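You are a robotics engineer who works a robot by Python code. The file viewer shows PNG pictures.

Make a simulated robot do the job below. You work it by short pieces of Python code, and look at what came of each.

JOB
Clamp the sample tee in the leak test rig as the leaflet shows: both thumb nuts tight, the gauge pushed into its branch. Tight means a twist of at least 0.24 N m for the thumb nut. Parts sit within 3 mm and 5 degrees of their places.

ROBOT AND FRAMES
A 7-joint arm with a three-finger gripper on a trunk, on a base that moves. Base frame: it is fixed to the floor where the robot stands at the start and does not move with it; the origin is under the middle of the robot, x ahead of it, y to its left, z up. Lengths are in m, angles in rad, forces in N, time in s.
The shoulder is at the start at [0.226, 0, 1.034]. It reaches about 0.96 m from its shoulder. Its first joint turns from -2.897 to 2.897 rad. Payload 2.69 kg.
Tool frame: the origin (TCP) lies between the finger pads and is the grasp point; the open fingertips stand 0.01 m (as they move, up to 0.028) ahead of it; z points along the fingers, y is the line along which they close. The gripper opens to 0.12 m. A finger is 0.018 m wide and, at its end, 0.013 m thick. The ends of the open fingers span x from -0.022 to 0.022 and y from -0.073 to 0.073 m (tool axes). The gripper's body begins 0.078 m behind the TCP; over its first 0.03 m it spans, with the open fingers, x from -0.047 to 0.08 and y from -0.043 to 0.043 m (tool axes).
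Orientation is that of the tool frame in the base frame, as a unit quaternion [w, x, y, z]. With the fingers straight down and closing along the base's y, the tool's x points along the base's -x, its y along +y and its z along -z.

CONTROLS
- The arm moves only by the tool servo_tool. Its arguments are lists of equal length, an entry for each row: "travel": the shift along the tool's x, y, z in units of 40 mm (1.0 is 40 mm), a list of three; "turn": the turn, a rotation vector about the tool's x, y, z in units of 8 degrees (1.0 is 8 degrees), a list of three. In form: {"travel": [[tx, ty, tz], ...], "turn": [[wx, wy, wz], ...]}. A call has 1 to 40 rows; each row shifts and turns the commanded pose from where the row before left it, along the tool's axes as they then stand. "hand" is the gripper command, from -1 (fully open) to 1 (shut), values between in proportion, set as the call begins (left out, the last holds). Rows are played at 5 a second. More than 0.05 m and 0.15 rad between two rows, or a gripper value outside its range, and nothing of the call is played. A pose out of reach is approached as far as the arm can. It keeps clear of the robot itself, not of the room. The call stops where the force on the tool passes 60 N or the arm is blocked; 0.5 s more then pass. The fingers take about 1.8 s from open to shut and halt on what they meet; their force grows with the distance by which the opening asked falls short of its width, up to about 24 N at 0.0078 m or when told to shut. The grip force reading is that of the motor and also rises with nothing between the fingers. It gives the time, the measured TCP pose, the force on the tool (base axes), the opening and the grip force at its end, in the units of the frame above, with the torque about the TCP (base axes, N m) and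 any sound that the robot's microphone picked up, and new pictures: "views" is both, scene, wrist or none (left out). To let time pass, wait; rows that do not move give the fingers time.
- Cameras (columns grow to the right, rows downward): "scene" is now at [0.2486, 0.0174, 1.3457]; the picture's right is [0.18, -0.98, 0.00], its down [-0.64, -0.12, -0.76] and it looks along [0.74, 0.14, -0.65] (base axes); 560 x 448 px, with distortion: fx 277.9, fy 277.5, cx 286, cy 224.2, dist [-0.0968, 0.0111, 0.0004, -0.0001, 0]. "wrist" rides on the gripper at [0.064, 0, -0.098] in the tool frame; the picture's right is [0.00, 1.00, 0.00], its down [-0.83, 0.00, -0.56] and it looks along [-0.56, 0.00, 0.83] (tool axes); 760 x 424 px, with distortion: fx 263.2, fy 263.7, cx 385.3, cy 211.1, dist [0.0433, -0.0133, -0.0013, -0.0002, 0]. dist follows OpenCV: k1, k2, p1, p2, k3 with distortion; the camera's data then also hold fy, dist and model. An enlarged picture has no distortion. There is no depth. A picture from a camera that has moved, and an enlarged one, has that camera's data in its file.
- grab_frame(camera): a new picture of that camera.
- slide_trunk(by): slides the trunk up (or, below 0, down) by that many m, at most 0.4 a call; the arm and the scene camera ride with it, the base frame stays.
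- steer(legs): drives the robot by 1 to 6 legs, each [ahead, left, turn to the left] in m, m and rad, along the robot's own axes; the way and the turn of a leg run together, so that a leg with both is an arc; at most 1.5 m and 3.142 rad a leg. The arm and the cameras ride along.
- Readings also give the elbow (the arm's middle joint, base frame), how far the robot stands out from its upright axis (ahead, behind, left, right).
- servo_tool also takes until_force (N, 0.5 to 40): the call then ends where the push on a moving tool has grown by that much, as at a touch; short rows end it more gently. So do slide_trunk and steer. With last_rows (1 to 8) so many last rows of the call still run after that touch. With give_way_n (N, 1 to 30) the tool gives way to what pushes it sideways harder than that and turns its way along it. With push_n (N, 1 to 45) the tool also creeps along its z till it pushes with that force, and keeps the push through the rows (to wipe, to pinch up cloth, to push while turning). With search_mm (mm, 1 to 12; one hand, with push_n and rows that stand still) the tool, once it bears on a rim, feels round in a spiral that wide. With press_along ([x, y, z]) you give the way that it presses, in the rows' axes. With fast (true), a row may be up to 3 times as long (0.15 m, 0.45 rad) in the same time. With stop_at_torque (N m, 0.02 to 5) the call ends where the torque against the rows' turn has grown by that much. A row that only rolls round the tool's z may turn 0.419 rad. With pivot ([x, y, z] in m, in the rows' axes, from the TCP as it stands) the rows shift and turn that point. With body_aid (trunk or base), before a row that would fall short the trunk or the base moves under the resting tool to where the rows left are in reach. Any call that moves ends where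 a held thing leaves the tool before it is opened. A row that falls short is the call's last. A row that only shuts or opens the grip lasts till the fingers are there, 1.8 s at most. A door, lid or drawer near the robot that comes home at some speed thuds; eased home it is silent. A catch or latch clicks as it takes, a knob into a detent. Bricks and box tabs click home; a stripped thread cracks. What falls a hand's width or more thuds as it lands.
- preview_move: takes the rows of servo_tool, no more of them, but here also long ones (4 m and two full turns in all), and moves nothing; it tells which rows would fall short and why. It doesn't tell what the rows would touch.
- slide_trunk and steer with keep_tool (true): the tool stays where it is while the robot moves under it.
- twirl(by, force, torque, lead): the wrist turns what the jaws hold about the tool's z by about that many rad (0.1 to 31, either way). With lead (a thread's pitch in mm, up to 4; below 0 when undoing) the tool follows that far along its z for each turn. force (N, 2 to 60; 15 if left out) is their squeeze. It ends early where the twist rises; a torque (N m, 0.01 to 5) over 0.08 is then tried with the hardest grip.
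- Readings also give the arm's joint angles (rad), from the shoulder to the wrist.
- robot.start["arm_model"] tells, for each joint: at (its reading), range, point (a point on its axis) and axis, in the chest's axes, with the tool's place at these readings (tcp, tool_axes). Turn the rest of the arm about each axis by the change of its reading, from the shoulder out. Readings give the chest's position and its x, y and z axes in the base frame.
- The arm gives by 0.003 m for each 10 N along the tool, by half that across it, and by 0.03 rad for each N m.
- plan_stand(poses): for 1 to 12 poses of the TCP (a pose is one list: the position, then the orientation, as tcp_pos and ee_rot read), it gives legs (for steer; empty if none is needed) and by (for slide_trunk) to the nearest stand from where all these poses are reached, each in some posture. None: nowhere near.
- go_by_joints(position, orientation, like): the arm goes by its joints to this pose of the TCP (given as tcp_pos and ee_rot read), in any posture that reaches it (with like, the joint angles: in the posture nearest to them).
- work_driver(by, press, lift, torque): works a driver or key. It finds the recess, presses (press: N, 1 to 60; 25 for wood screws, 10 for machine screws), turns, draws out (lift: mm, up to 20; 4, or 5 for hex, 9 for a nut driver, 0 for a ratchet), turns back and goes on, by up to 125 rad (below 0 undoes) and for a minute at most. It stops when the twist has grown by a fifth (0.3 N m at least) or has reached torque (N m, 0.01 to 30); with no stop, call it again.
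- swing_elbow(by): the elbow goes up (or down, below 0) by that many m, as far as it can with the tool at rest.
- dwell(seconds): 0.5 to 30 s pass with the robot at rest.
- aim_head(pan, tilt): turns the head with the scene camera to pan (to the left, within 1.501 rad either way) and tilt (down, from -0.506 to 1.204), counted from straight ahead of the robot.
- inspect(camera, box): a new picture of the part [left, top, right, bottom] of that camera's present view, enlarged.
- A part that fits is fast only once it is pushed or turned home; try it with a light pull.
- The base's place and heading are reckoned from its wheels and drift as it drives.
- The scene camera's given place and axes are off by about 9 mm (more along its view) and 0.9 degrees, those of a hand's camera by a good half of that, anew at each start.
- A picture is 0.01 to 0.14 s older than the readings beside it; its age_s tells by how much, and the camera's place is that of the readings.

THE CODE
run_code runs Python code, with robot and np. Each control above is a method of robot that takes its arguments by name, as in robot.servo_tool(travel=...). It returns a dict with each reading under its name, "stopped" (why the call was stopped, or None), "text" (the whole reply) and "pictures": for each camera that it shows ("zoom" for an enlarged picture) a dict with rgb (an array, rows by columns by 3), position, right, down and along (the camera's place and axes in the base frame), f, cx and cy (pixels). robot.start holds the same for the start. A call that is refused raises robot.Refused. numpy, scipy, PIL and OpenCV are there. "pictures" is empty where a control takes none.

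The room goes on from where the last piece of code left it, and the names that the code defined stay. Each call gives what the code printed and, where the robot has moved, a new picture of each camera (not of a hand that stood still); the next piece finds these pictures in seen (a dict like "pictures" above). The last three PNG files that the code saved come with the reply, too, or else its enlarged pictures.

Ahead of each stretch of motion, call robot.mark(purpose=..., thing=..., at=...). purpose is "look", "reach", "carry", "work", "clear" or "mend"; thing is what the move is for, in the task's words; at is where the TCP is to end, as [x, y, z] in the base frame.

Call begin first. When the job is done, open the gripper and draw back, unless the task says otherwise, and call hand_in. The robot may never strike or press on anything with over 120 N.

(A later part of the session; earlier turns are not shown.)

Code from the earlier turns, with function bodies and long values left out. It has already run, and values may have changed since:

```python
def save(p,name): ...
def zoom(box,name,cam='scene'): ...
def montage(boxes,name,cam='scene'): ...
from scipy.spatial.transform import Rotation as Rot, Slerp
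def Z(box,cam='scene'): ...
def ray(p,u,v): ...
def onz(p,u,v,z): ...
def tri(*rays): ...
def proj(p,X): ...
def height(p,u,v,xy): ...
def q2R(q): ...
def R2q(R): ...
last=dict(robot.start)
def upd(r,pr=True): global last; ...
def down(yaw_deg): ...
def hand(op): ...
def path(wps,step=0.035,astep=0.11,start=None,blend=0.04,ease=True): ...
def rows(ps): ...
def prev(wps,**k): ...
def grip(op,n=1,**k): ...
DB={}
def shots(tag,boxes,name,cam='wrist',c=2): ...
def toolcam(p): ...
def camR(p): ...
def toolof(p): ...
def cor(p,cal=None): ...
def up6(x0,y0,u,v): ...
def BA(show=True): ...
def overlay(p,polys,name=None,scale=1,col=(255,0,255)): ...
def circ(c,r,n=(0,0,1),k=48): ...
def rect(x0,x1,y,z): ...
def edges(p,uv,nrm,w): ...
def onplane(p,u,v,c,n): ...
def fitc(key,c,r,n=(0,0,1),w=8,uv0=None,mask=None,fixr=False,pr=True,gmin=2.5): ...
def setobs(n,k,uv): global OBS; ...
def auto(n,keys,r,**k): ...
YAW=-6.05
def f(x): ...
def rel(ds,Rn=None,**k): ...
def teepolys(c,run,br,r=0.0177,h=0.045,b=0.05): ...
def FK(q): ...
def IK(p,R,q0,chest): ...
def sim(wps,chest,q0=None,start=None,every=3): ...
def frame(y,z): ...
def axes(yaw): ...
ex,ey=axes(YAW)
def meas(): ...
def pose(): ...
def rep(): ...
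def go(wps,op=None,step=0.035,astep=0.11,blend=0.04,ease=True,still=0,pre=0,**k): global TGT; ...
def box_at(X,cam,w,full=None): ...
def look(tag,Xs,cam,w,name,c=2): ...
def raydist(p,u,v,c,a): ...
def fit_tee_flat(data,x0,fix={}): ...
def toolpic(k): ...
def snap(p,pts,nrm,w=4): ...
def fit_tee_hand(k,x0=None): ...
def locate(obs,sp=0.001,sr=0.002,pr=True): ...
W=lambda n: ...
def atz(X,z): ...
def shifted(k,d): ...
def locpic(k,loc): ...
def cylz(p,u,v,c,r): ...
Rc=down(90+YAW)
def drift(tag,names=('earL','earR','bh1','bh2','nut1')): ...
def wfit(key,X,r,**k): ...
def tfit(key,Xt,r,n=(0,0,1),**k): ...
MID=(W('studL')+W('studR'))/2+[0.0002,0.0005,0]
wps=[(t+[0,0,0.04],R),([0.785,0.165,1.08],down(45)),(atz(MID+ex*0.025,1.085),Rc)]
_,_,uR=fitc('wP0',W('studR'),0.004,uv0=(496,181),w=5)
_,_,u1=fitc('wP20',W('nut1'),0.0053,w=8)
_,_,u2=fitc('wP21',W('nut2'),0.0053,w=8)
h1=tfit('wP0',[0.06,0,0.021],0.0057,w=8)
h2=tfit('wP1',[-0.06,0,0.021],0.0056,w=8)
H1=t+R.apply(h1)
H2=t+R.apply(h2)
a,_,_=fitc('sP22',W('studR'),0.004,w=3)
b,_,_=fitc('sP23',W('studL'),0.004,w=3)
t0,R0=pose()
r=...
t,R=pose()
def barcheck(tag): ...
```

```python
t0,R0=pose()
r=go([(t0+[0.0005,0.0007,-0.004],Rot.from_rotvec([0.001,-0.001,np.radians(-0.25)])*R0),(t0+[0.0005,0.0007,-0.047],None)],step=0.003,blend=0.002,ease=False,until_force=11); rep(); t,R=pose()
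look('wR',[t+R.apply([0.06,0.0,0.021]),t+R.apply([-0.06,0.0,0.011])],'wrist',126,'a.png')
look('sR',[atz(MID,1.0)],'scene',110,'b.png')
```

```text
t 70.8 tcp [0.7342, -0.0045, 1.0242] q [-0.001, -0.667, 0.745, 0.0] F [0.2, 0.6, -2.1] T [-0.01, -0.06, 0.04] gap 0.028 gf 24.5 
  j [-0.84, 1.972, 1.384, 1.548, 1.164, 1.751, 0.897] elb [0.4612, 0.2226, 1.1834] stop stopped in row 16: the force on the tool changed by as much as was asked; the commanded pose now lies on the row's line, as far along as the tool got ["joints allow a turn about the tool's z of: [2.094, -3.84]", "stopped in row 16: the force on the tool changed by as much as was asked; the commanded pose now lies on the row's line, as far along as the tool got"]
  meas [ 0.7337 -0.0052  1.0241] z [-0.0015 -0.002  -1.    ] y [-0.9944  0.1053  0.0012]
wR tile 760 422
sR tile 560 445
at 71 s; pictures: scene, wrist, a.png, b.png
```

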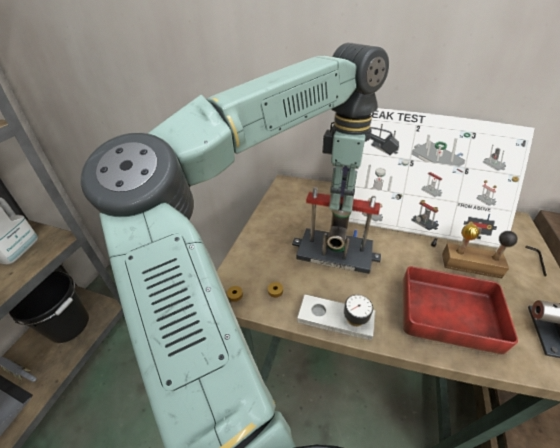

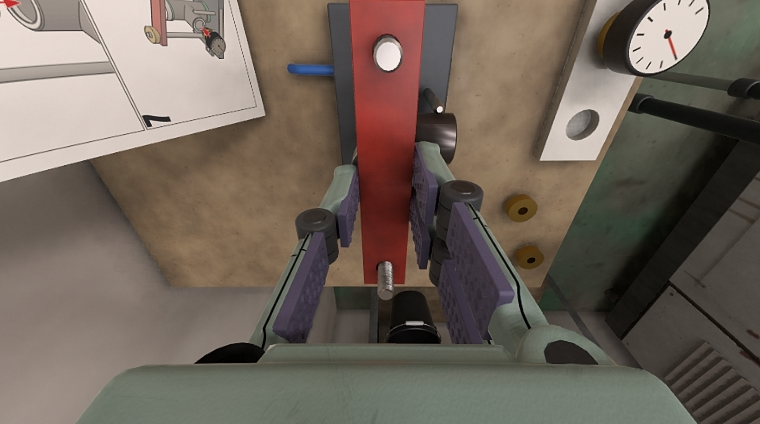

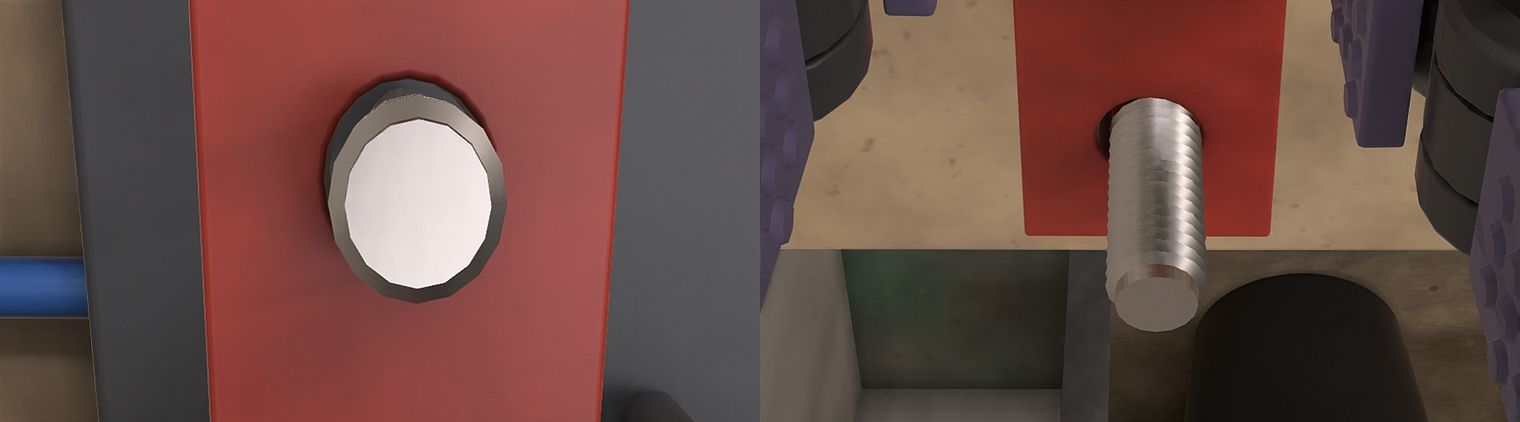

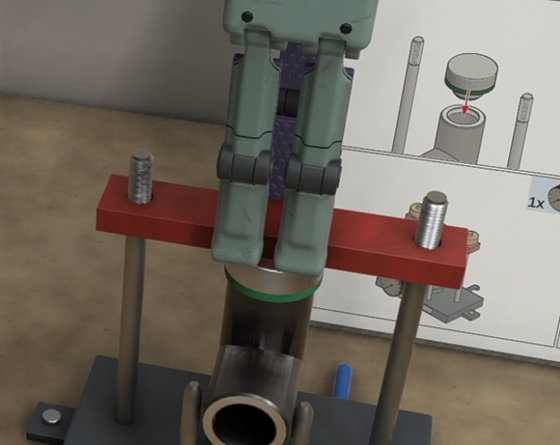

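```python
t,R=pose(); n1=W('nut1')+[0.0006,0.0012,0]
wps=[(t+[0,0,0.035],Rc),([0.66,0.03,1.065],Rc),(atz(n1,0.97),Rc),(atz(n1,0.925),Rc)]
r=prev(wps,blend=0.02)
if 'every row is in reach' in r['text']:
    robot.mark(purpose='clear',thing='red clamp bar',at=[float(t[0]),float(t[1]),1.06])
    r=grip(0.048)
    robot.mark(purpose='reach',thing='first thumb nut',at=[float(n1[0]),float(n1[1]),0.8915])
    r=go(wps,blend=0.02); rep()
    look('wS',[W('nut1')],'wrist',150,'a.png')
    look('sS',[atz(MID,0.98)],'scene',110,'b.png')
    cw,ct=wfit('wS0',W('nut1'),0.0053,w=12)
```

```text
11 rows
every row is in reach
t 71.5 tcp [0.7343, -0.0046, 1.0243] q [-0.002, -0.667, 0.745, 0.0] F [0.1, -0.2, 0.3] T [0.03, -0.03, 0.01] gap 0.0477 gf 0.0 
  j [-0.84, 1.972, 1.386, 1.548, 1.164, 1.751, 0.897] elb [0.4612, 0.2226, 1.1834] stop None ['mean force: [0.38, -0.21, -0.42]', "joints allow a turn about the tool's z of: [2.094, -3.84]"]
t 74.1 tcp [0.5869, 0.1143, 0.9247] q [0.002, -0.667, 0.745, -0.003] F [-0.5, -0.5, -0.2] T [0.02, -0.03, 0.04] gap 0.0477 gf 0.1 
  j [-1.41, 1.773, 1.323, 2.147, 1.271, 1.658, 0.904] elb [0.3077, 0.3418, 1.1177] stop None ["joints allow a turn about the tool's z of: [2.094, -1.396]"]
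  meas [0.5869 0.1137 0.9244] z [ 0.0067 -0.0024 -1.    ] y [-0.9945  0.1047 -0.0069]
wS tile 760 422
sS tile 560 445
wS0 world [0.5857 0.1109 0.873 ] tool [0.0017 0.0006 0.0518] r 0.0054 uv [381.6 217.3]
at 74 s; pictures: scene, wrist, a.png, b.png
```

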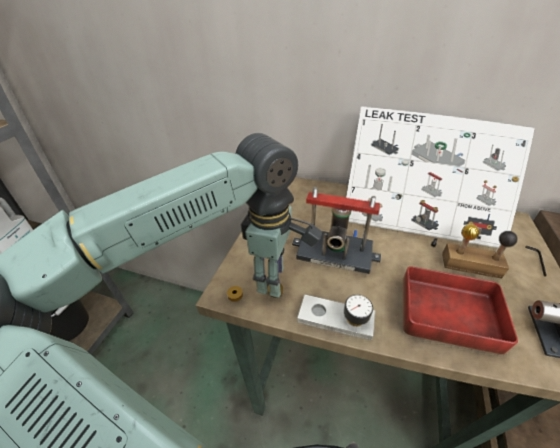

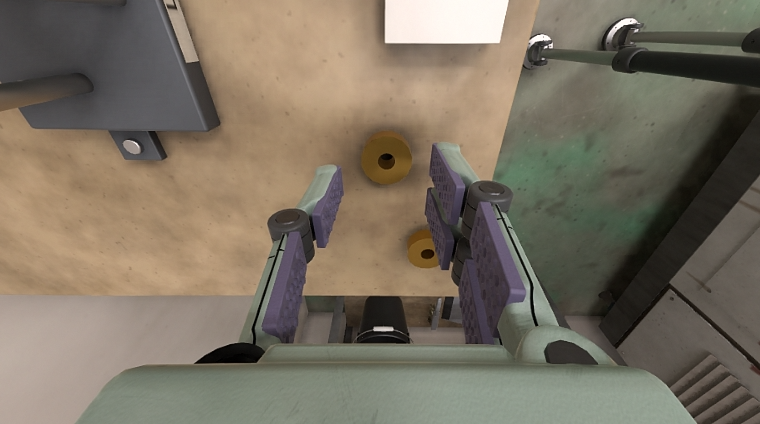

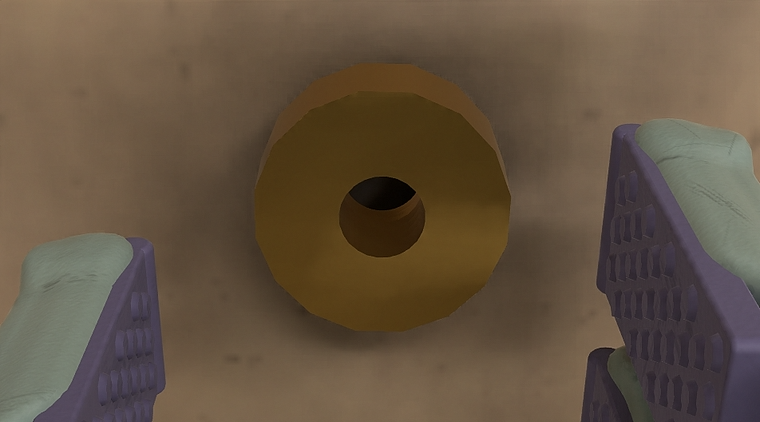

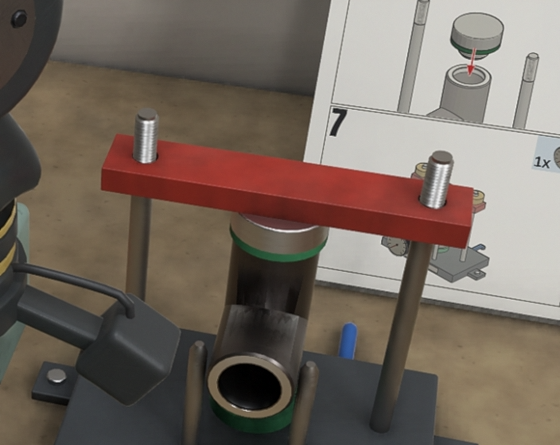

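```python
p=cor(DB['wS0']); f=onz(p,383,91,0.873); print('nut bottom',height(p,383,63,f[:2]),'dia',np.linalg.norm(onz(p,254,208,.873)-onz(p,511,208,.873)))
p=cor(DB['sS0']); 
for u,v in [(102,169),(473,219),(102,190),(470,248)]: print(onplane(p,u,v,MID-ex*0.014,ex))
r=go([(atz(cw,0.8915),Rc)],step=0.018); r=grip(0.0); rep(); t,R=pose()
look('wT',[t+R.apply([0,0,0.02])],'wrist',150,'a.png')
nt=tfit('wT0',[0,0,t[2]-0.873],0.0053,w=12)
```

```text
nut bottom [0.5839 0.0958 0.8619] dia 0.031786938875761665
[0.7268 0.07   1.004 ]
[ 0.7108 -0.0808  1.0081]
[0.7267 0.0695 0.9932]
[ 0.7106 -0.0825  0.9939]
t 75.4 tcp [0.5871, 0.111, 0.8927] q [0.002, -0.667, 0.745, -0.003] F [0.5, 0.6, 0.6] T [0.01, 0.02, 0.0] gap 0.0477 gf 0.0 
  j [-1.41, 1.737, 1.393, 2.178, 1.337, 1.616, 0.892] elb [0.3098, 0.3469, 1.1027] stop None ["joints allow a turn about the tool's z of: [2.094, -2.094]"]
t 76.3 tcp [0.5871, 0.111, 0.8926] q [0.002, -0.667, 0.745, -0.003] F [0.0, 0.3, 0.7] T [0.0, 0.02, 0.01] gap 0.0303 gf 23.8 
  j [-1.41, 1.737, 1.393, 2.178, 1.337, 1.616, 0.892] elb [0.3098, 0.3469, 1.1027] stop None ['mean force: [-0.29, 0.06, -0.11]', "joints allow a turn about the tool's z of: [2.094, -2.094]"]
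  meas [0.5866 0.1111 0.8918] z [ 0.0064 -0.0018 -1.    ] y [-0.9944  0.1053 -0.0065]
wT tile 760 422
wT0 tool [-0.0017  0.0008  0.0188] r 0.0054 uv [403.1 230.7]
at 76 s; pictures: scene, wrist, a.png
```

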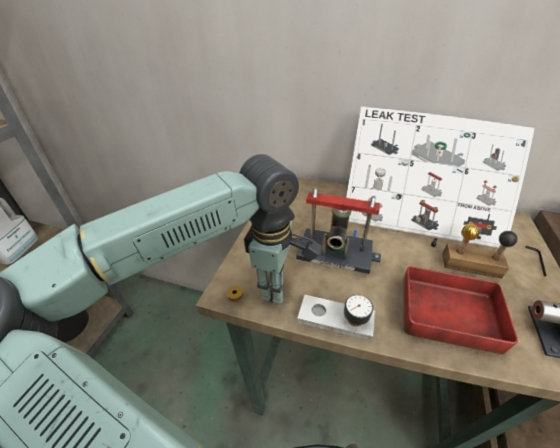

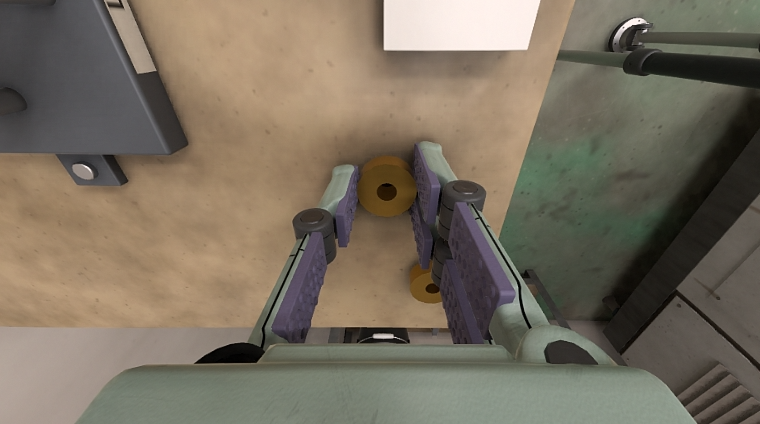

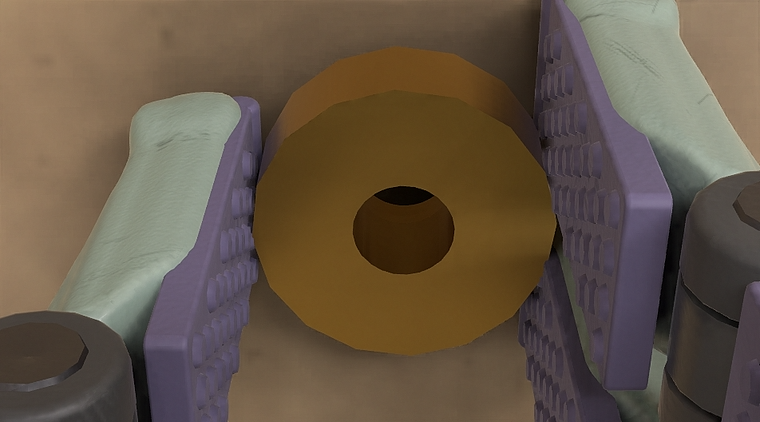

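```python
t,R=pose(); Rn=down(180+YAW); NUT=np.array([-0.0014,0.0008,0.0193])
S=W('studR'); Ph=atz(S-Rn.apply(NUT),1.070)
wps=[(t+[0,0,0.04],Rc),([0.65,0.02,1.085],down(140)),(atz(Ph,1.085),Rn),(Ph,Rn)]
r=prev(wps,blend=0.025)
if 'every row is in reach' in r['text']:
    robot.mark(purpose='carry',thing='first thumb nut',at=[float(Ph[0]),float(Ph[1]),1.058])
    r=go(wps,blend=0.025); rep(); t,R=pose()
    look('wU',[t+R.apply([0,0,0.03]),W('studL'),W('gauge'),W('earR')],'wrist',150,'a.png')
    look('sU',[atz(S,1.035)],'scene',50,'b.png')
```

```text
18 rows
every row is in reach
t 80.3 tcp [0.7262, -0.0663, 1.0681] q [-0.001, 0.998, -0.056, -0.002] F [-1.1, 0.3, -1.1] T [-0.01, -0.06, -0.02] gap 0.0303 gf 23.7 
  j [-0.709, 2.068, 1.389, 1.468, 1.079, 1.784, -0.747] elb [0.4781, 0.178, 1.2124] stop None ["joints allow a turn about the tool's z of: [3.84, -2.269]"]
  meas [ 0.7265 -0.0665  1.0684] z [-0.0045  0.0014 -1.    ] y [-0.1057 -0.9944 -0.0009]
wU tile 760 422
sU tile 560 445
at 80 s; pictures: scene, wrist, a.png, b.png
```

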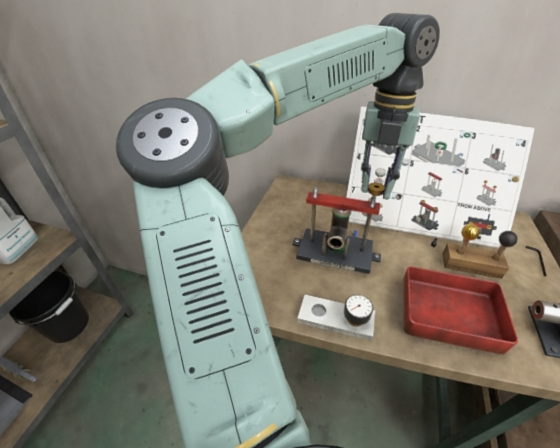

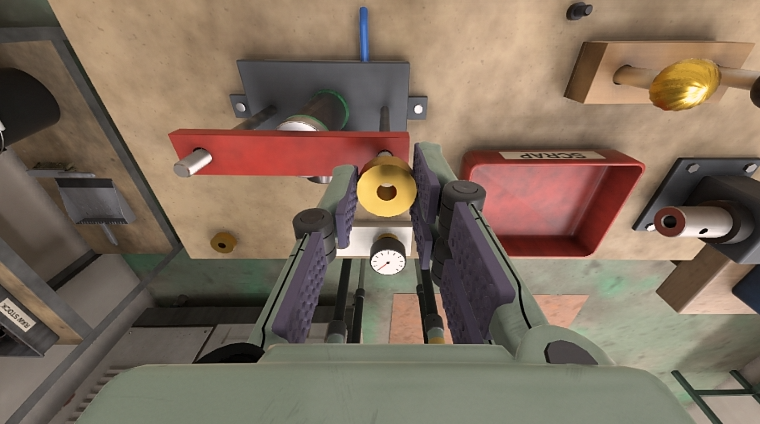

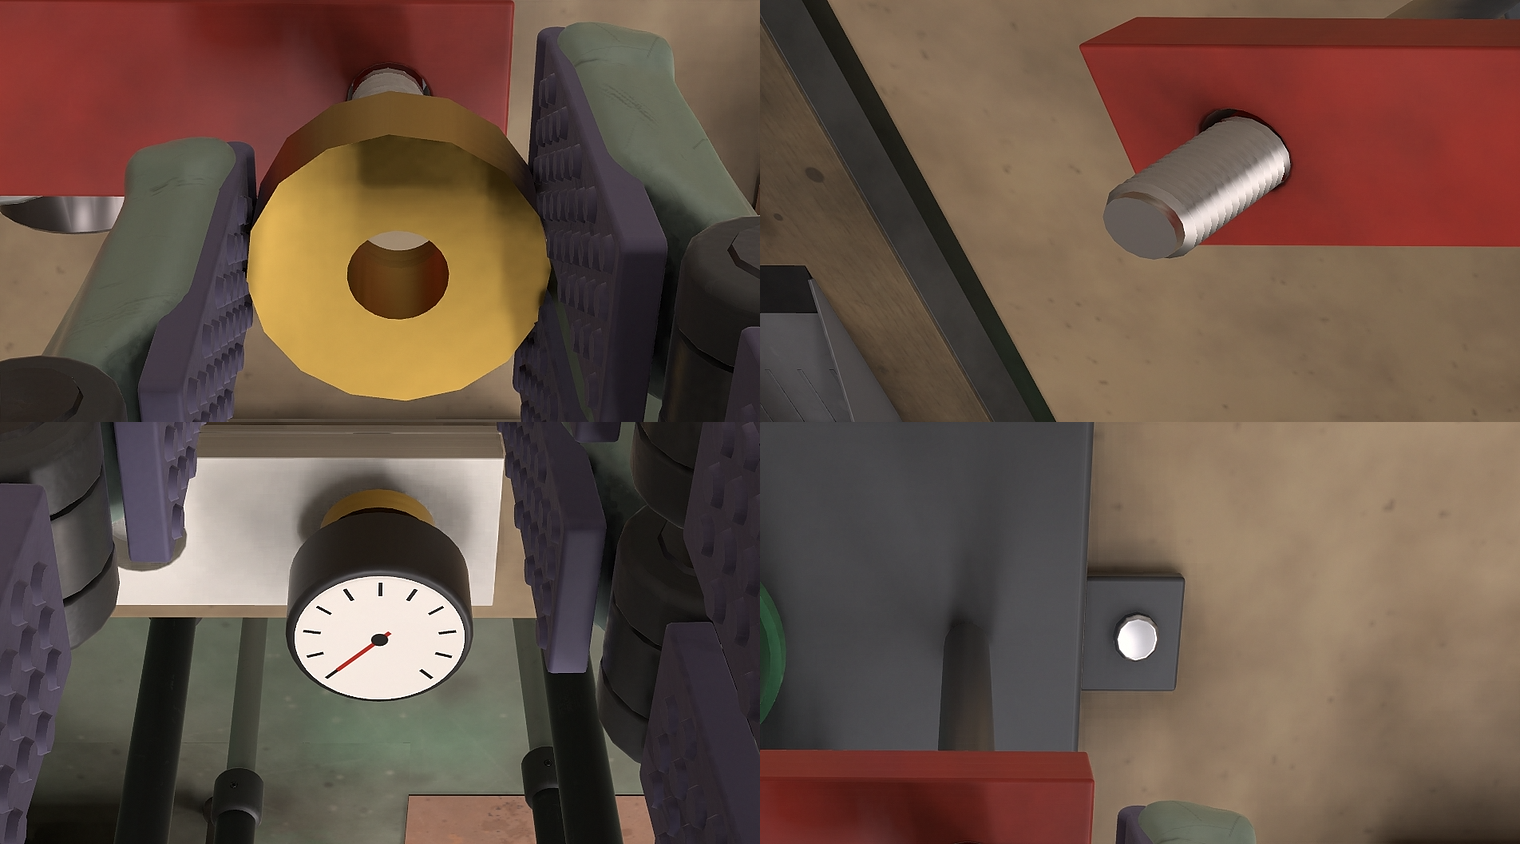

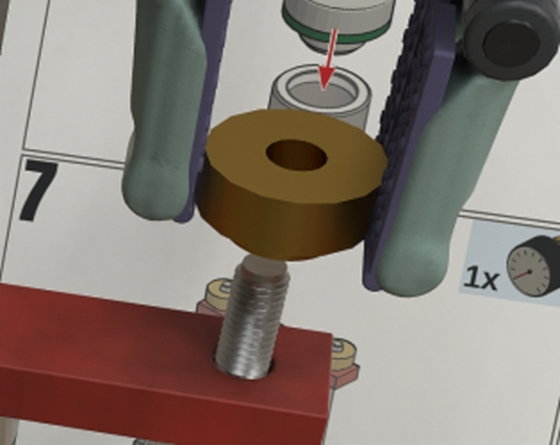

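```python
_,_,uL=fitc('wU1',W('studL'),0.004,uv0=(378,228),w=3)
_,_,uE=fitc('wU3',W('earR'),0.0045,uv0=(376,215),w=4)
loc=locate([('wU1',W('studL'),uL),('wU3',W('earR'),uE),('wU2',W('gauge'),(379,217))],sp=0.002,sr=0.004)
t,R=loc
_,_,uw=fitc('wU0',t+R.apply(NUT),0.0053,uv0=(398,276),w=5)
_,_,us=fitc('sU0',t+R.apply(NUT),0.0053,uv0=(297,154),w=4)
X,e=tri(ray(locpic('wU0',loc),*uw),ray(cor(DB['sU0']),*us)); print('nut top',X,e,'tool',R.inv().apply(X-t),'minus stud mm',(X-S)*1000,'z',R.apply([0,0,1]))
```

```text
wU1 c [0.7371 0.054  1.0264] r 0.0041 n 110 med 0.03 mm uv [379.6 228.4]
wU3 c [ 0.7207 -0.1029  0.8664] r 0.0042 n 121 med 0.05 mm uv [376.9 217.4]
locate d mm [ 0.5847 -1.9157 -0.5425] mrad [-1.1771  2.6234 -1.7017] res mm [ 0.07 -0.08  0.   -0.05 -0.03  0.11]
wU0 c [ 0.7243 -0.068   1.0495] r 0.0054 n 120 med 0.00 mm uv [397.5 275.6]
sU0 c [ 0.727  -0.0675  1.0495] r 0.0053 n 121 med 0.06 mm uv [296.  154.7]
nut top [ 0.7261 -0.0679  1.05  ] [0.0006, 0.0006] tool [-0.0016  0.0001  0.0188] minus stud mm [-0.1029 -1.4715 23.6385] z [-0.004  -0.0008 -1.    ]
at 80 s; pictures: none, as the robot has not moved
```

```python
p=toolpic('wU0'); print('stud in tool',onplane(p,389,95,[0,0,0.0645],np.array([0,0,1.])))
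r=rel([[0,0.0012,-0.004],[0,0.0012,-0.019]],step=0.002,blend=0.002,ease=False,until_force=4); rep(); t,R=pose()
look('wV',[t+R.apply([0,0,0.03])],'wrist',150,'a.png')
look('sV',[atz(S,1.03)],'scene',50,'b.png')
fitc('sV0',atz(S,t[2]-0.0188),0.0053,w=8)
```

```text
stud in tool [ 0.0002 -0.0004  0.0645]
t 82.8 tcp [0.7276, -0.0661, 1.0485] q [-0.001, 0.998, -0.056, -0.003] F [0.8, -0.4, -1.0] T [0.03, 0.01, -0.04] gap 0.0303 gf 24.3 
  j [-0.721, 2.046, 1.405, 1.506, 1.094, 1.752, -0.757] elb [0.4785, 0.183, 1.2044] stop None ["joints allow a turn about the tool's z of: [3.84, -2.269]"]
  meas [ 0.7279 -0.0653  1.0484] z [-0.005   0.0012 -1.    ] y [-0.1062 -0.9943 -0.0006]
wV tile 760 422
sV tile 560 445
sV0 c [ 0.7273 -0.0661  1.0308] r 0.0053 n 116 med 0.05 mm uv [277.9 218.3]
at 83 s; pictures: scene, wrist, a.png, b.png
```

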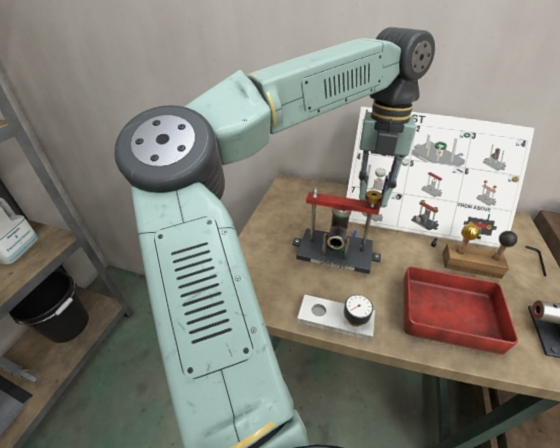

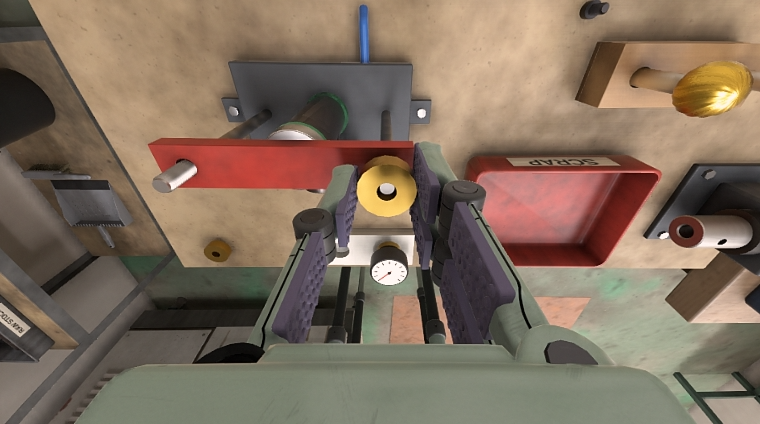

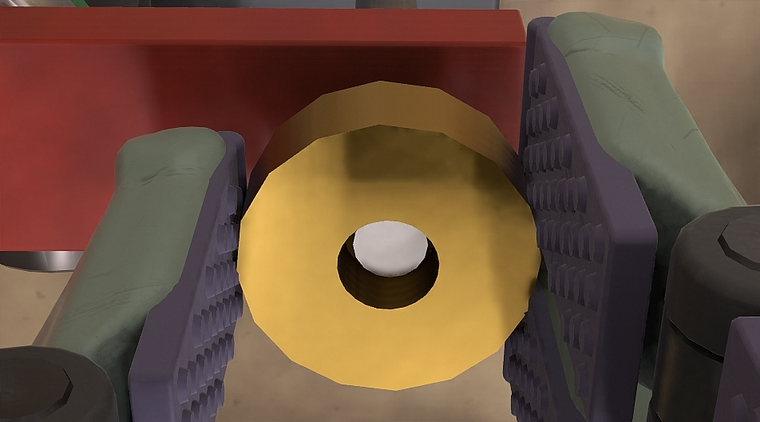

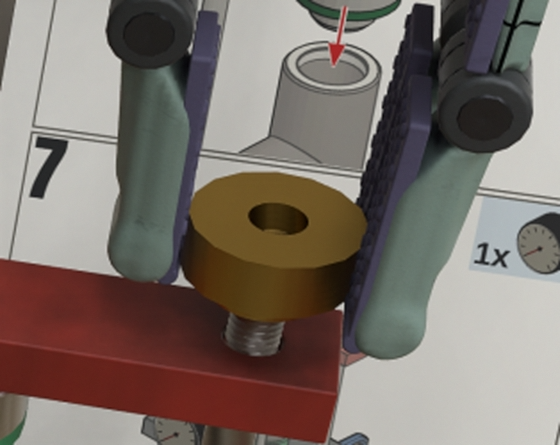

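```python
r=rel([[-0.0003,0,-0.013]],step=0.0015,ease=False,until_force=4); rep(); t,R=pose()
look('wV',[t+R.apply([0,0,0.03])],'wrist',150,'a.png')
look('sV',[atz(S,1.02)],'scene',50,'b.png')
```

```text
t 84.6 tcp [0.7265, -0.0645, 1.0454] q [-0.001, 0.998, -0.056, -0.003] F [0.2, 0.1, 1.2] T [0.04, -0.03, 0.01] gap 0.0303 gf 23.8 
  j [-0.723, 2.042, 1.408, 1.515, 1.1, 1.745, -0.761] elb [0.4817, 0.1821, 1.202] stop stopped in row 6: the force on the tool changed by as much as was asked; the commanded pose now lies on the row's line, as far along as the tool got ["joints allow a turn about the tool's z of: [3.84, -2.269]", "stopped in row 6: the force on the tool changed by as much as was asked; the commanded pose now lies on the row's line, as far along as the tool got"]
  meas [ 0.7269 -0.0646  1.0452] z [-0.0052  0.0017 -1.    ] y [-0.1069 -0.9943 -0.0011]
wV tile 760 422
sV tile 560 445
at 85 s; pictures: scene, wrist, a.png, b.png
```

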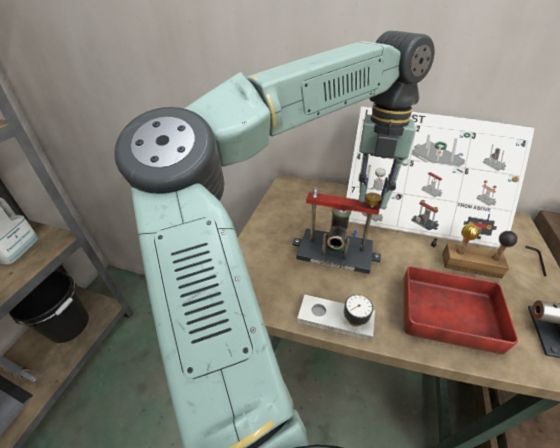

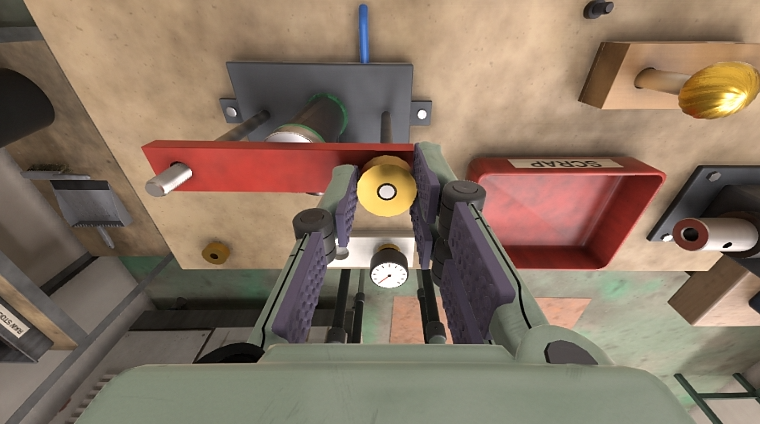

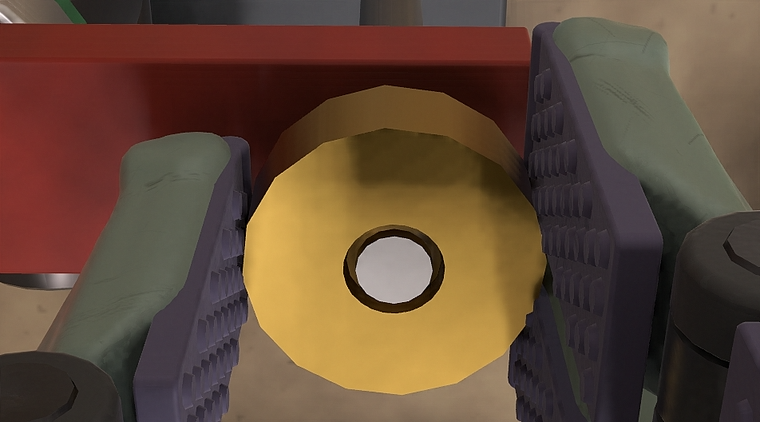

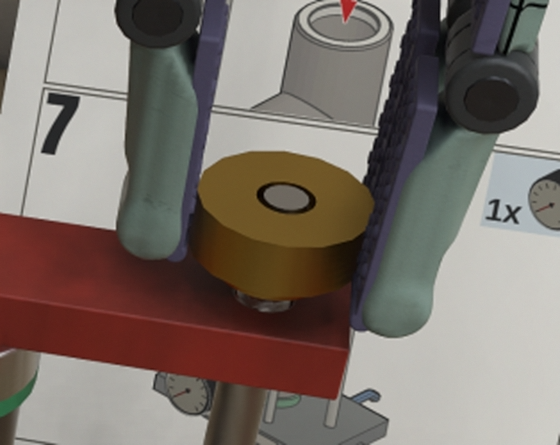

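```python
def nutz(key,S,z0,w=8):
    c,rr,uv=fitc(key,atz(S,z0),0.0157,w=w,pr=False,fixr=True); X=height(cor(DB[key]),*uv,S[:2]); print(key,'nut top',X); return X[2]
z0=nutz('sV0',S,1.0265)
robot.mark(purpose='work',thing='first thumb nut',at=[float(S[0]),float(S[1]),1.038])
n=9; ang=3.3
try:
    r=upd(robot.servo_tool(travel=[[0,0,0]]*n,turn=[[0,0,ang/n/np.radians(8)]]*n,pivot=[-0.001,0.0004,0],push_n=4,))
except robot.Refused as e:
    print('refused',e)
rep(); t,R=pose()
look('sW',[atz(S,1.02)],'scene',50,'b.png'); nutz('sW0',S,1.026)
look('wW',[t+R.apply([0,0,0.03])],'wrist',150,'a.png')
```

```text
sV0 nut top [ 0.7263 -0.0661  1.0263]
t 86.9 tcp [0.7254, -0.067, 1.0443] q [-0.001, 0.135, 0.991, 0.0] F [3.5, -2.7, 2.8] T [-0.16, -0.09, 0.03] gap 0.0303 gf 24.0 
  j [-0.641, 1.773, 1.14, 1.529, 1.367, 2.002, 2.435] elb [0.5165, 0.186, 1.1234] stop None ["joints allow a turn about the tool's z of: [0.524, -5.585]"]
  meas [ 0.725  -0.0679  1.0441] z [-0.002   0.0012 -1.    ] y [0.2623 0.965  0.0007]
sW tile 560 445
sW0 nut top [ 0.7262 -0.0662  1.0255]
wW tile 760 422
at 87 s; pictures: scene, wrist, b.png, a.png
```

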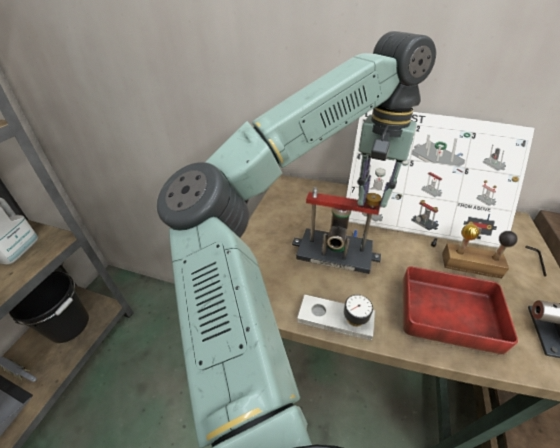

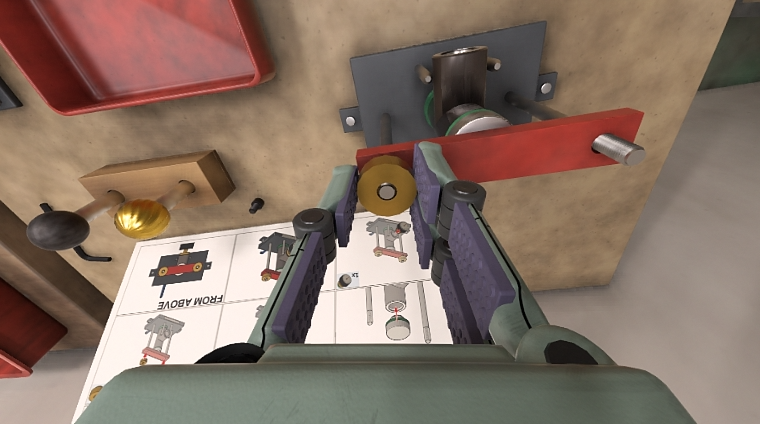

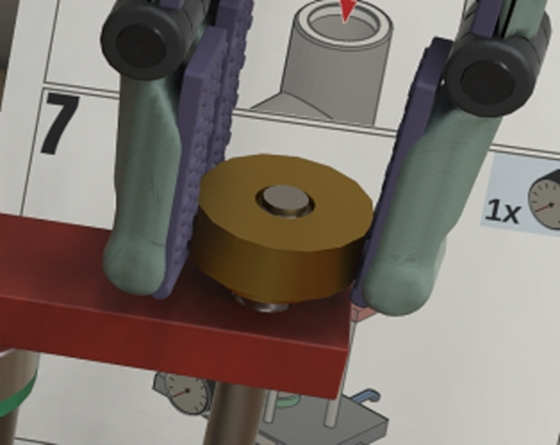

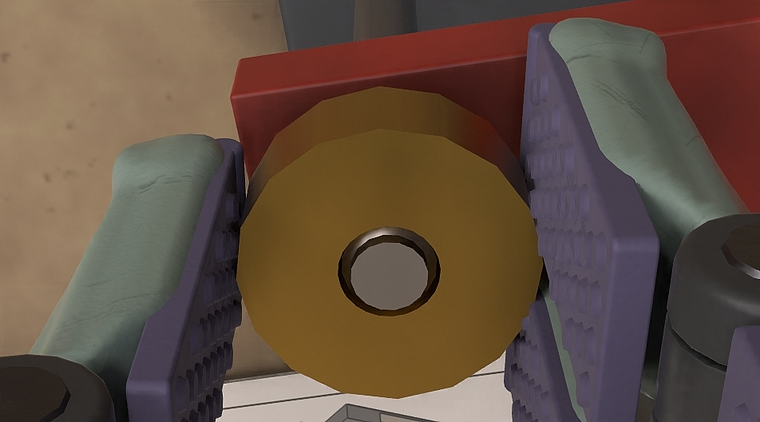

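```python
r=rel([[0.0013,0.0003,0.0008]],op=0.039,pre=2); rep()
r=upd(robot.twirl(by=28,lead=1.5,force=12)); print(r['text']); rep(); t,R=pose()
look('sX',[atz(S,1.012),atz(W('studL'),1.012)],'scene',50,'b.png'); nutz('sX0',S,1.019)
look('wX',[t+R.apply([0,0,0.03])],'wrist',150,'a.png')
```

```text
t 88.6 tcp [0.7259, -0.0647, 1.0434] q [0.0, 0.137, 0.991, 0.001] F [0.1, -1.0, 1.2] T [-0.01, 0.0, 0.02] gap 0.0381 gf 0.1 
  j [-0.649, 1.785, 1.155, 1.531, 1.353, 1.986, 2.442] elb [0.513, 0.1841, 1.1265] stop None ["joints allow a turn about the tool's z of: [0.524, -5.585]"]
  meas [ 0.7259 -0.0655  1.043 ] z [-0.0009  0.0019 -1.    ] y [0.2648 0.9643 0.0016]
t 156.6 tcp [0.7263, -0.0651, 1.0343] q [0.001, -0.501, 0.866, 0.007] F [0.2, 0.2, -0.4] T [0.01, 0.03, 0.02] gap 0.0453 gf 0.0 
  j [-0.682, 1.88, 1.274, 1.532, 1.26, 1.88, 1.15] elb [0.4997, 0.186, 1.1558] stop None ['mean force: [-0.19, 0.03, 0.29]', 'fingers rolled: 27.995', 'strokes: 11']
t: 156.6
tcp_pos: [0.7263, -0.0651, 1.0343]
ee_rot: [0.001, -0.501, 0.866, 0.007]
ft_force: [0.2, 0.2, -0.4]
mean force: [-0.19, 0.03, 0.29]
ft_torque: [0.01, 0.03, 0.02]
finger_gap: 0.0453
gripper_force: 0.0
joint angles: [-0.682, 1.88, 1.274, 1.532, 1.26, 1.88, 1.15]
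elbow: [0.4997, 0.186, 1.1558]
trunk travel left (down, up): [-0.613, 0.001]
robot x, y, heading: [-0.0124, 0.0003, -0.001]
stands out: [0.79, 0.306, 0.306, 0.306]
chest position: [0.1155, -0.0002, 1.0355]
chest axes: [[1.0, -0.0006, 0.0], [0.0006, 1.0, 0.0], [0.0, 0.0, 1.0]]
head pan, tilt: [0.185, 0.71]
fingers rolled: 27.995
strokes: 11
  meas [ 0.7265 -0.0665  1.0342] z [-0.0079  0.0128 -0.9999] y [-0.8694  0.4939  0.0132]
sX tile 560 445
sX0 nut top [ 0.7262 -0.0662  1.0187]
wX tile 760 422
at 157 s; pictures: scene, wrist, b.png, a.png
```

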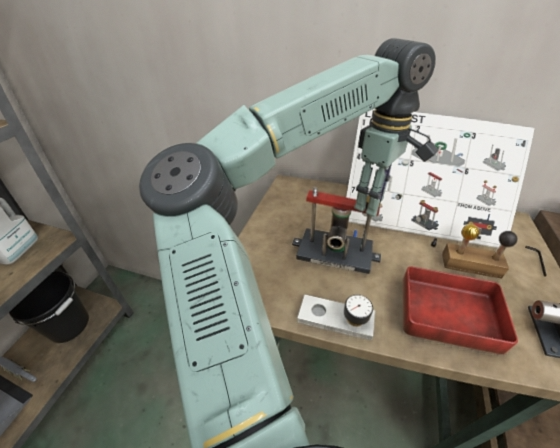

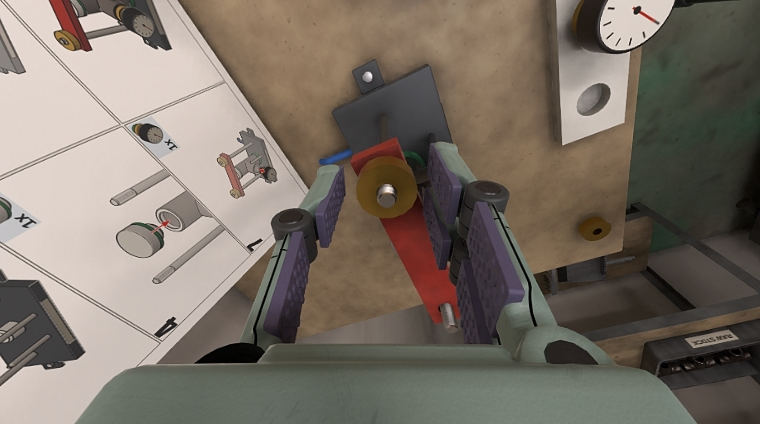

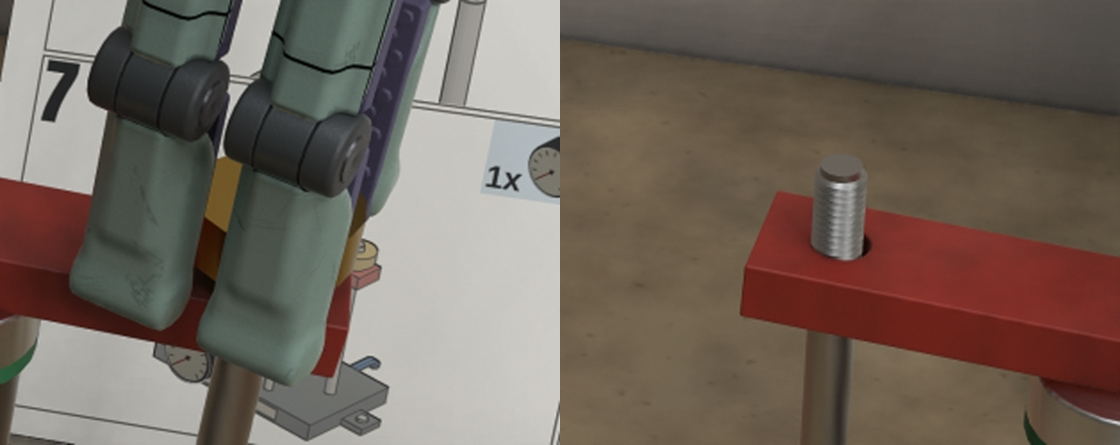

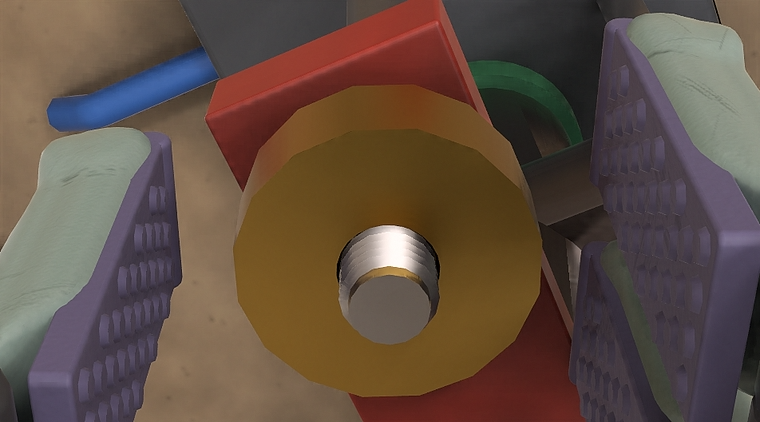

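```python
for k,pts in [('sX1',[(184,267),(181,317)]),('sX0',[(348,328),(345,377)]),('sW0',[(349,350),(345,399)])]:
    print(k,[onplane(cor(DB[k]),u,v,(W('studL')+W('studR'))/2-ex*0.0135,ex) for u,v in pts])
print('back left corner',onplane(cor(DB['sX1']),217,191,(W('studL')+W('studR'))/2+ex*0.0145,ex))
p=cor(DB['wX0']); t,R=pose()
c,_,_=fitc('wX0',S,0.004,uv0=(389,311),w=3); _,_,uv=fitc('wX0',atz(c,1.0187),0.0157,w=6); print('nut top by wrist',height(p,*uv,c[:2]))
p=cor(DB['sP21']); a=onz(p,183,245,1.0625); print('bar thickness',a[2]-height(p,179,304,a[:2])[2])
```

```text
sX1 [array([0.7271, 0.0698, 1.009 ]), array([0.7271, 0.0699, 0.9974])]
sX0 [array([ 0.7111, -0.081 ,  1.0019]), array([ 0.7109, -0.0827,  0.9908])]
sW0 [array([ 0.7111, -0.0808,  1.0043]), array([ 0.711 , -0.0823,  0.9933])]
back left corner [0.7549 0.0667 1.0088]
wX0 c [ 0.7256 -0.0663  1.0264] r 0.0040 n 111 med 0.03 mm uv [389.  309.8]
wX0 c [ 0.7256 -0.0662  1.0187] r 0.0158 n 112 med 0.06 mm uv [387.7 271. ]
nut top by wrist [ 0.7256 -0.0663  1.0188]
bar thickness 0.011577323393525907
at 157 s; pictures: none, as the robot has not moved
```

```python
robot.mark(purpose='mend',thing='first thumb nut',at=[float(S[0]),float(S[1]),1.036])
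r=upd(robot.twirl(by=-6.9,lead=-1.5,force=12)); rep(); t,R=pose()
look('sY',[atz(S,1.012),atz(W('studL'),1.012)],'scene',50,'b.png')
look('wY',[t+R.apply([0,0,0.03])],'wrist',150,'a.png')
```

```text
t 169.3 tcp [0.7257, -0.0668, 1.0378] q [-0.004, 0.671, 0.741, 0.002] F [0.5, -0.8, -0.3] T [0.01, -0.02, 0.01] gap 0.0453 gf 0.0 
  j [-0.737, 2.161, 1.539, 1.534, 0.984, 1.625, -2.491] elb [0.4624, 0.1745, 1.2372] stop None ['mean force: [-0.23, -0.12, -1.52]', 'fingers rolled: -6.894', 'strokes: 3']
  meas [ 0.7257 -0.0666  1.0382] z [-0.0039  0.008  -1.    ] y [ 0.9945  0.1043 -0.003 ]
sY tile 560 445
wY tile 760 422
at 169 s; pictures: scene, wrist, b.png, a.png
```

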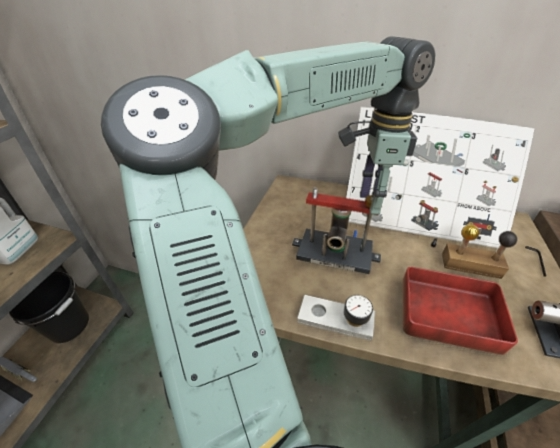

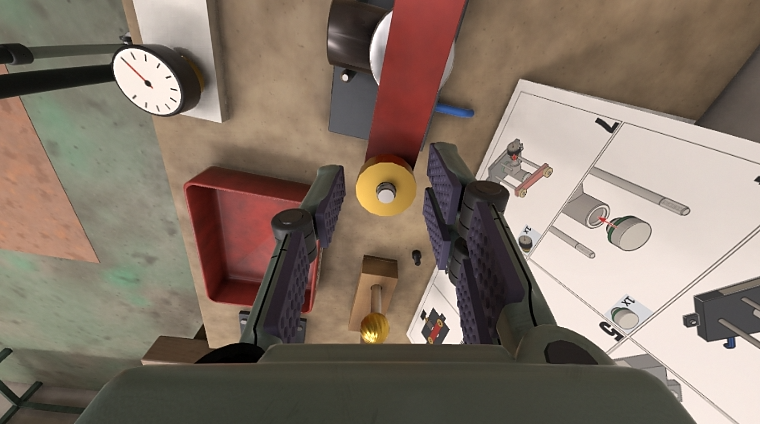

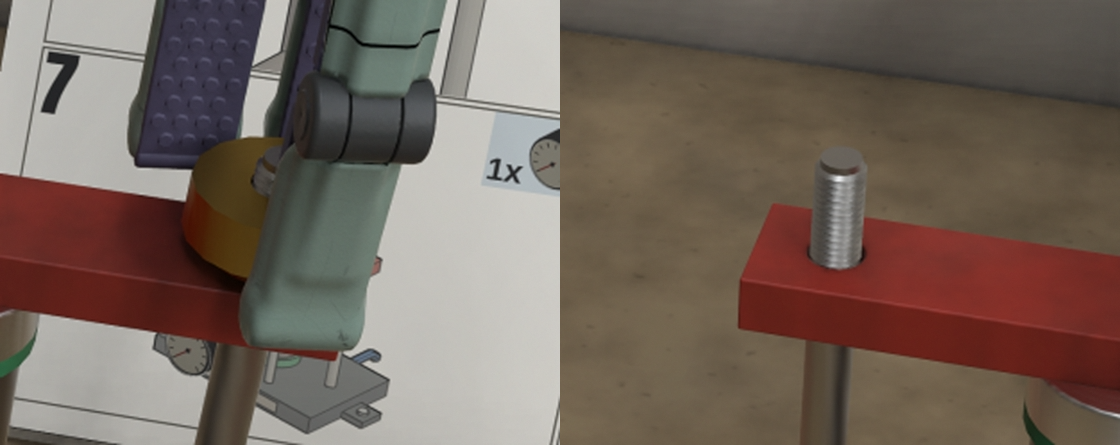

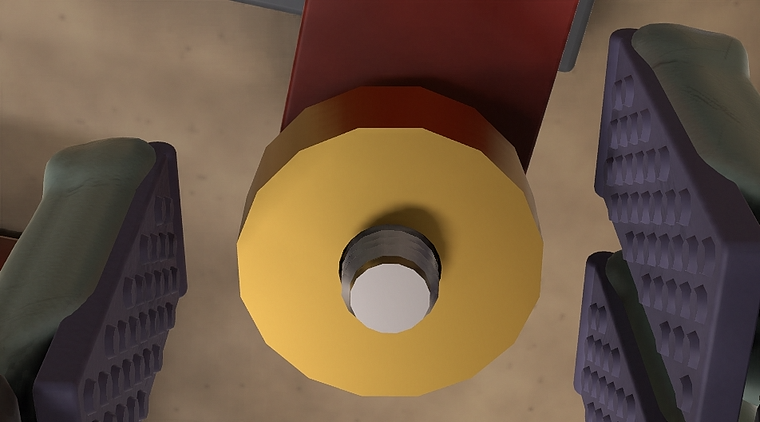

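```python
for k,pts in [('sY1',[(180,280),(178,328)]),('sY0',[(336,360)])]:
    print(k,[onplane(cor(DB[k]),u,v,(W('studL')+W('studR'))/2-ex*0.0135,ex) for u,v in pts])
c,_,_=fitc('sY1',W('studL'),0.004,uv0=(281,158),w=3); print(c-W('studL'))
p=cor(DB['wY0']); c,_,_=fitc('wY0',S,0.004,uv0=(390,299),w=3); _,_,uv=fitc('wY0',atz(c,1.0203),0.0157,w=6); print('nut top by wrist',height(p,*uv,c[:2]))
t,R=pose(); n2=W('nut2')+[0.0003,0.001,0]
wps=[(t+[0,0,0.05],R),([0.64,0.05,1.07],down(225)),(atz(n2,0.97),Rn),(atz(n2,0.925),Rn)]
r=prev(wps,blend=0.025); sim(wps,np.array(last['chest position']),every=5)
if 'every row is in reach' in r['text']:
    robot.mark(purpose='reach',thing='second thumb nut',at=[float(n2[0]),float(n2[1]),0.8915])
    r=go(wps,blend=0.025); rep()
    look('wZ',[W('nut2')],'wrist',150,'a.png')
    cw,ct=wfit('wZ0',W('nut2'),0.0053,w=14)
```

```text
sY1 [array([0.7271, 0.0703, 1.0041]), array([0.7271, 0.0703, 0.9929])]
sY0 [array([ 0.7111, -0.0808,  0.9927])]
sY1 c [0.7387 0.0533 1.0264] r 0.0040 n 117 med 0.00 mm uv [281.3 157.1]
[-0.0003  0.0001  0.    ]
wY0 c [ 0.7271 -0.0672  1.0264] r 0.0040 n 121 med 0.02 mm uv [389.7 298.5]
wY0 c [ 0.727  -0.0673  1.0203] r 0.0160 n 116 med 0.07 mm uv [389.5 270. ]
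nut top by wrist [ 0.727  -0.0672  1.0204]
21 rows
every row is in reach
0 [ 0.726 -0.067  1.038] [-0.73  2.13  1.52  1.53  1.01  1.65 -2.51] elb [0.46 0.18 1.23] err 0.00
5 [ 0.688 -0.016  1.08 ] [-0.9   2.08  1.3   1.61  1.04  1.8  -2.13] elb [0.43 0.22 1.22] err 0.00
10 [0.636 0.058 1.063] [-1.13  1.93  1.14  1.81  1.1   1.88 -1.57] elb [0.38 0.29 1.17] err 0.00
15 [0.587 0.144 1.003] [-1.36  1.7   1.09  2.    1.24  1.94 -0.92] elb [0.32 0.34 1.1 ] err 0.00
19 [0.561 0.192 0.925] [-1.51  1.52  1.19  2.12  1.41  1.93 -0.51] elb [0.27 0.36 1.03] err 0.00
t 173.9 tcp [0.5627, 0.1932, 0.9249] q [0.0, 0.998, -0.056, 0.0] F [0.3, -0.1, -0.1] T [0.01, 0.0, -0.02] gap 0.0453 gf 0.0 
  j [-1.599, 1.772, 1.332, 2.112, 1.274, 1.667, -0.44] elb [0.24, 0.354, 1.1135] stop None ["joints allow a turn about the tool's z of: [3.491, -1.396]"]
  meas [0.5626 0.1929 0.9249] z [-0.     -0.0012 -1.    ] y [-0.1061 -0.9944  0.0012]
wZ tile 760 422
wZ0 world [0.5596 0.191  0.873 ] tool [-0.002   0.0013  0.0519] r 0.0054 uv [381.9 219.1]
at 174 s; pictures: scene, wrist, a.png
```

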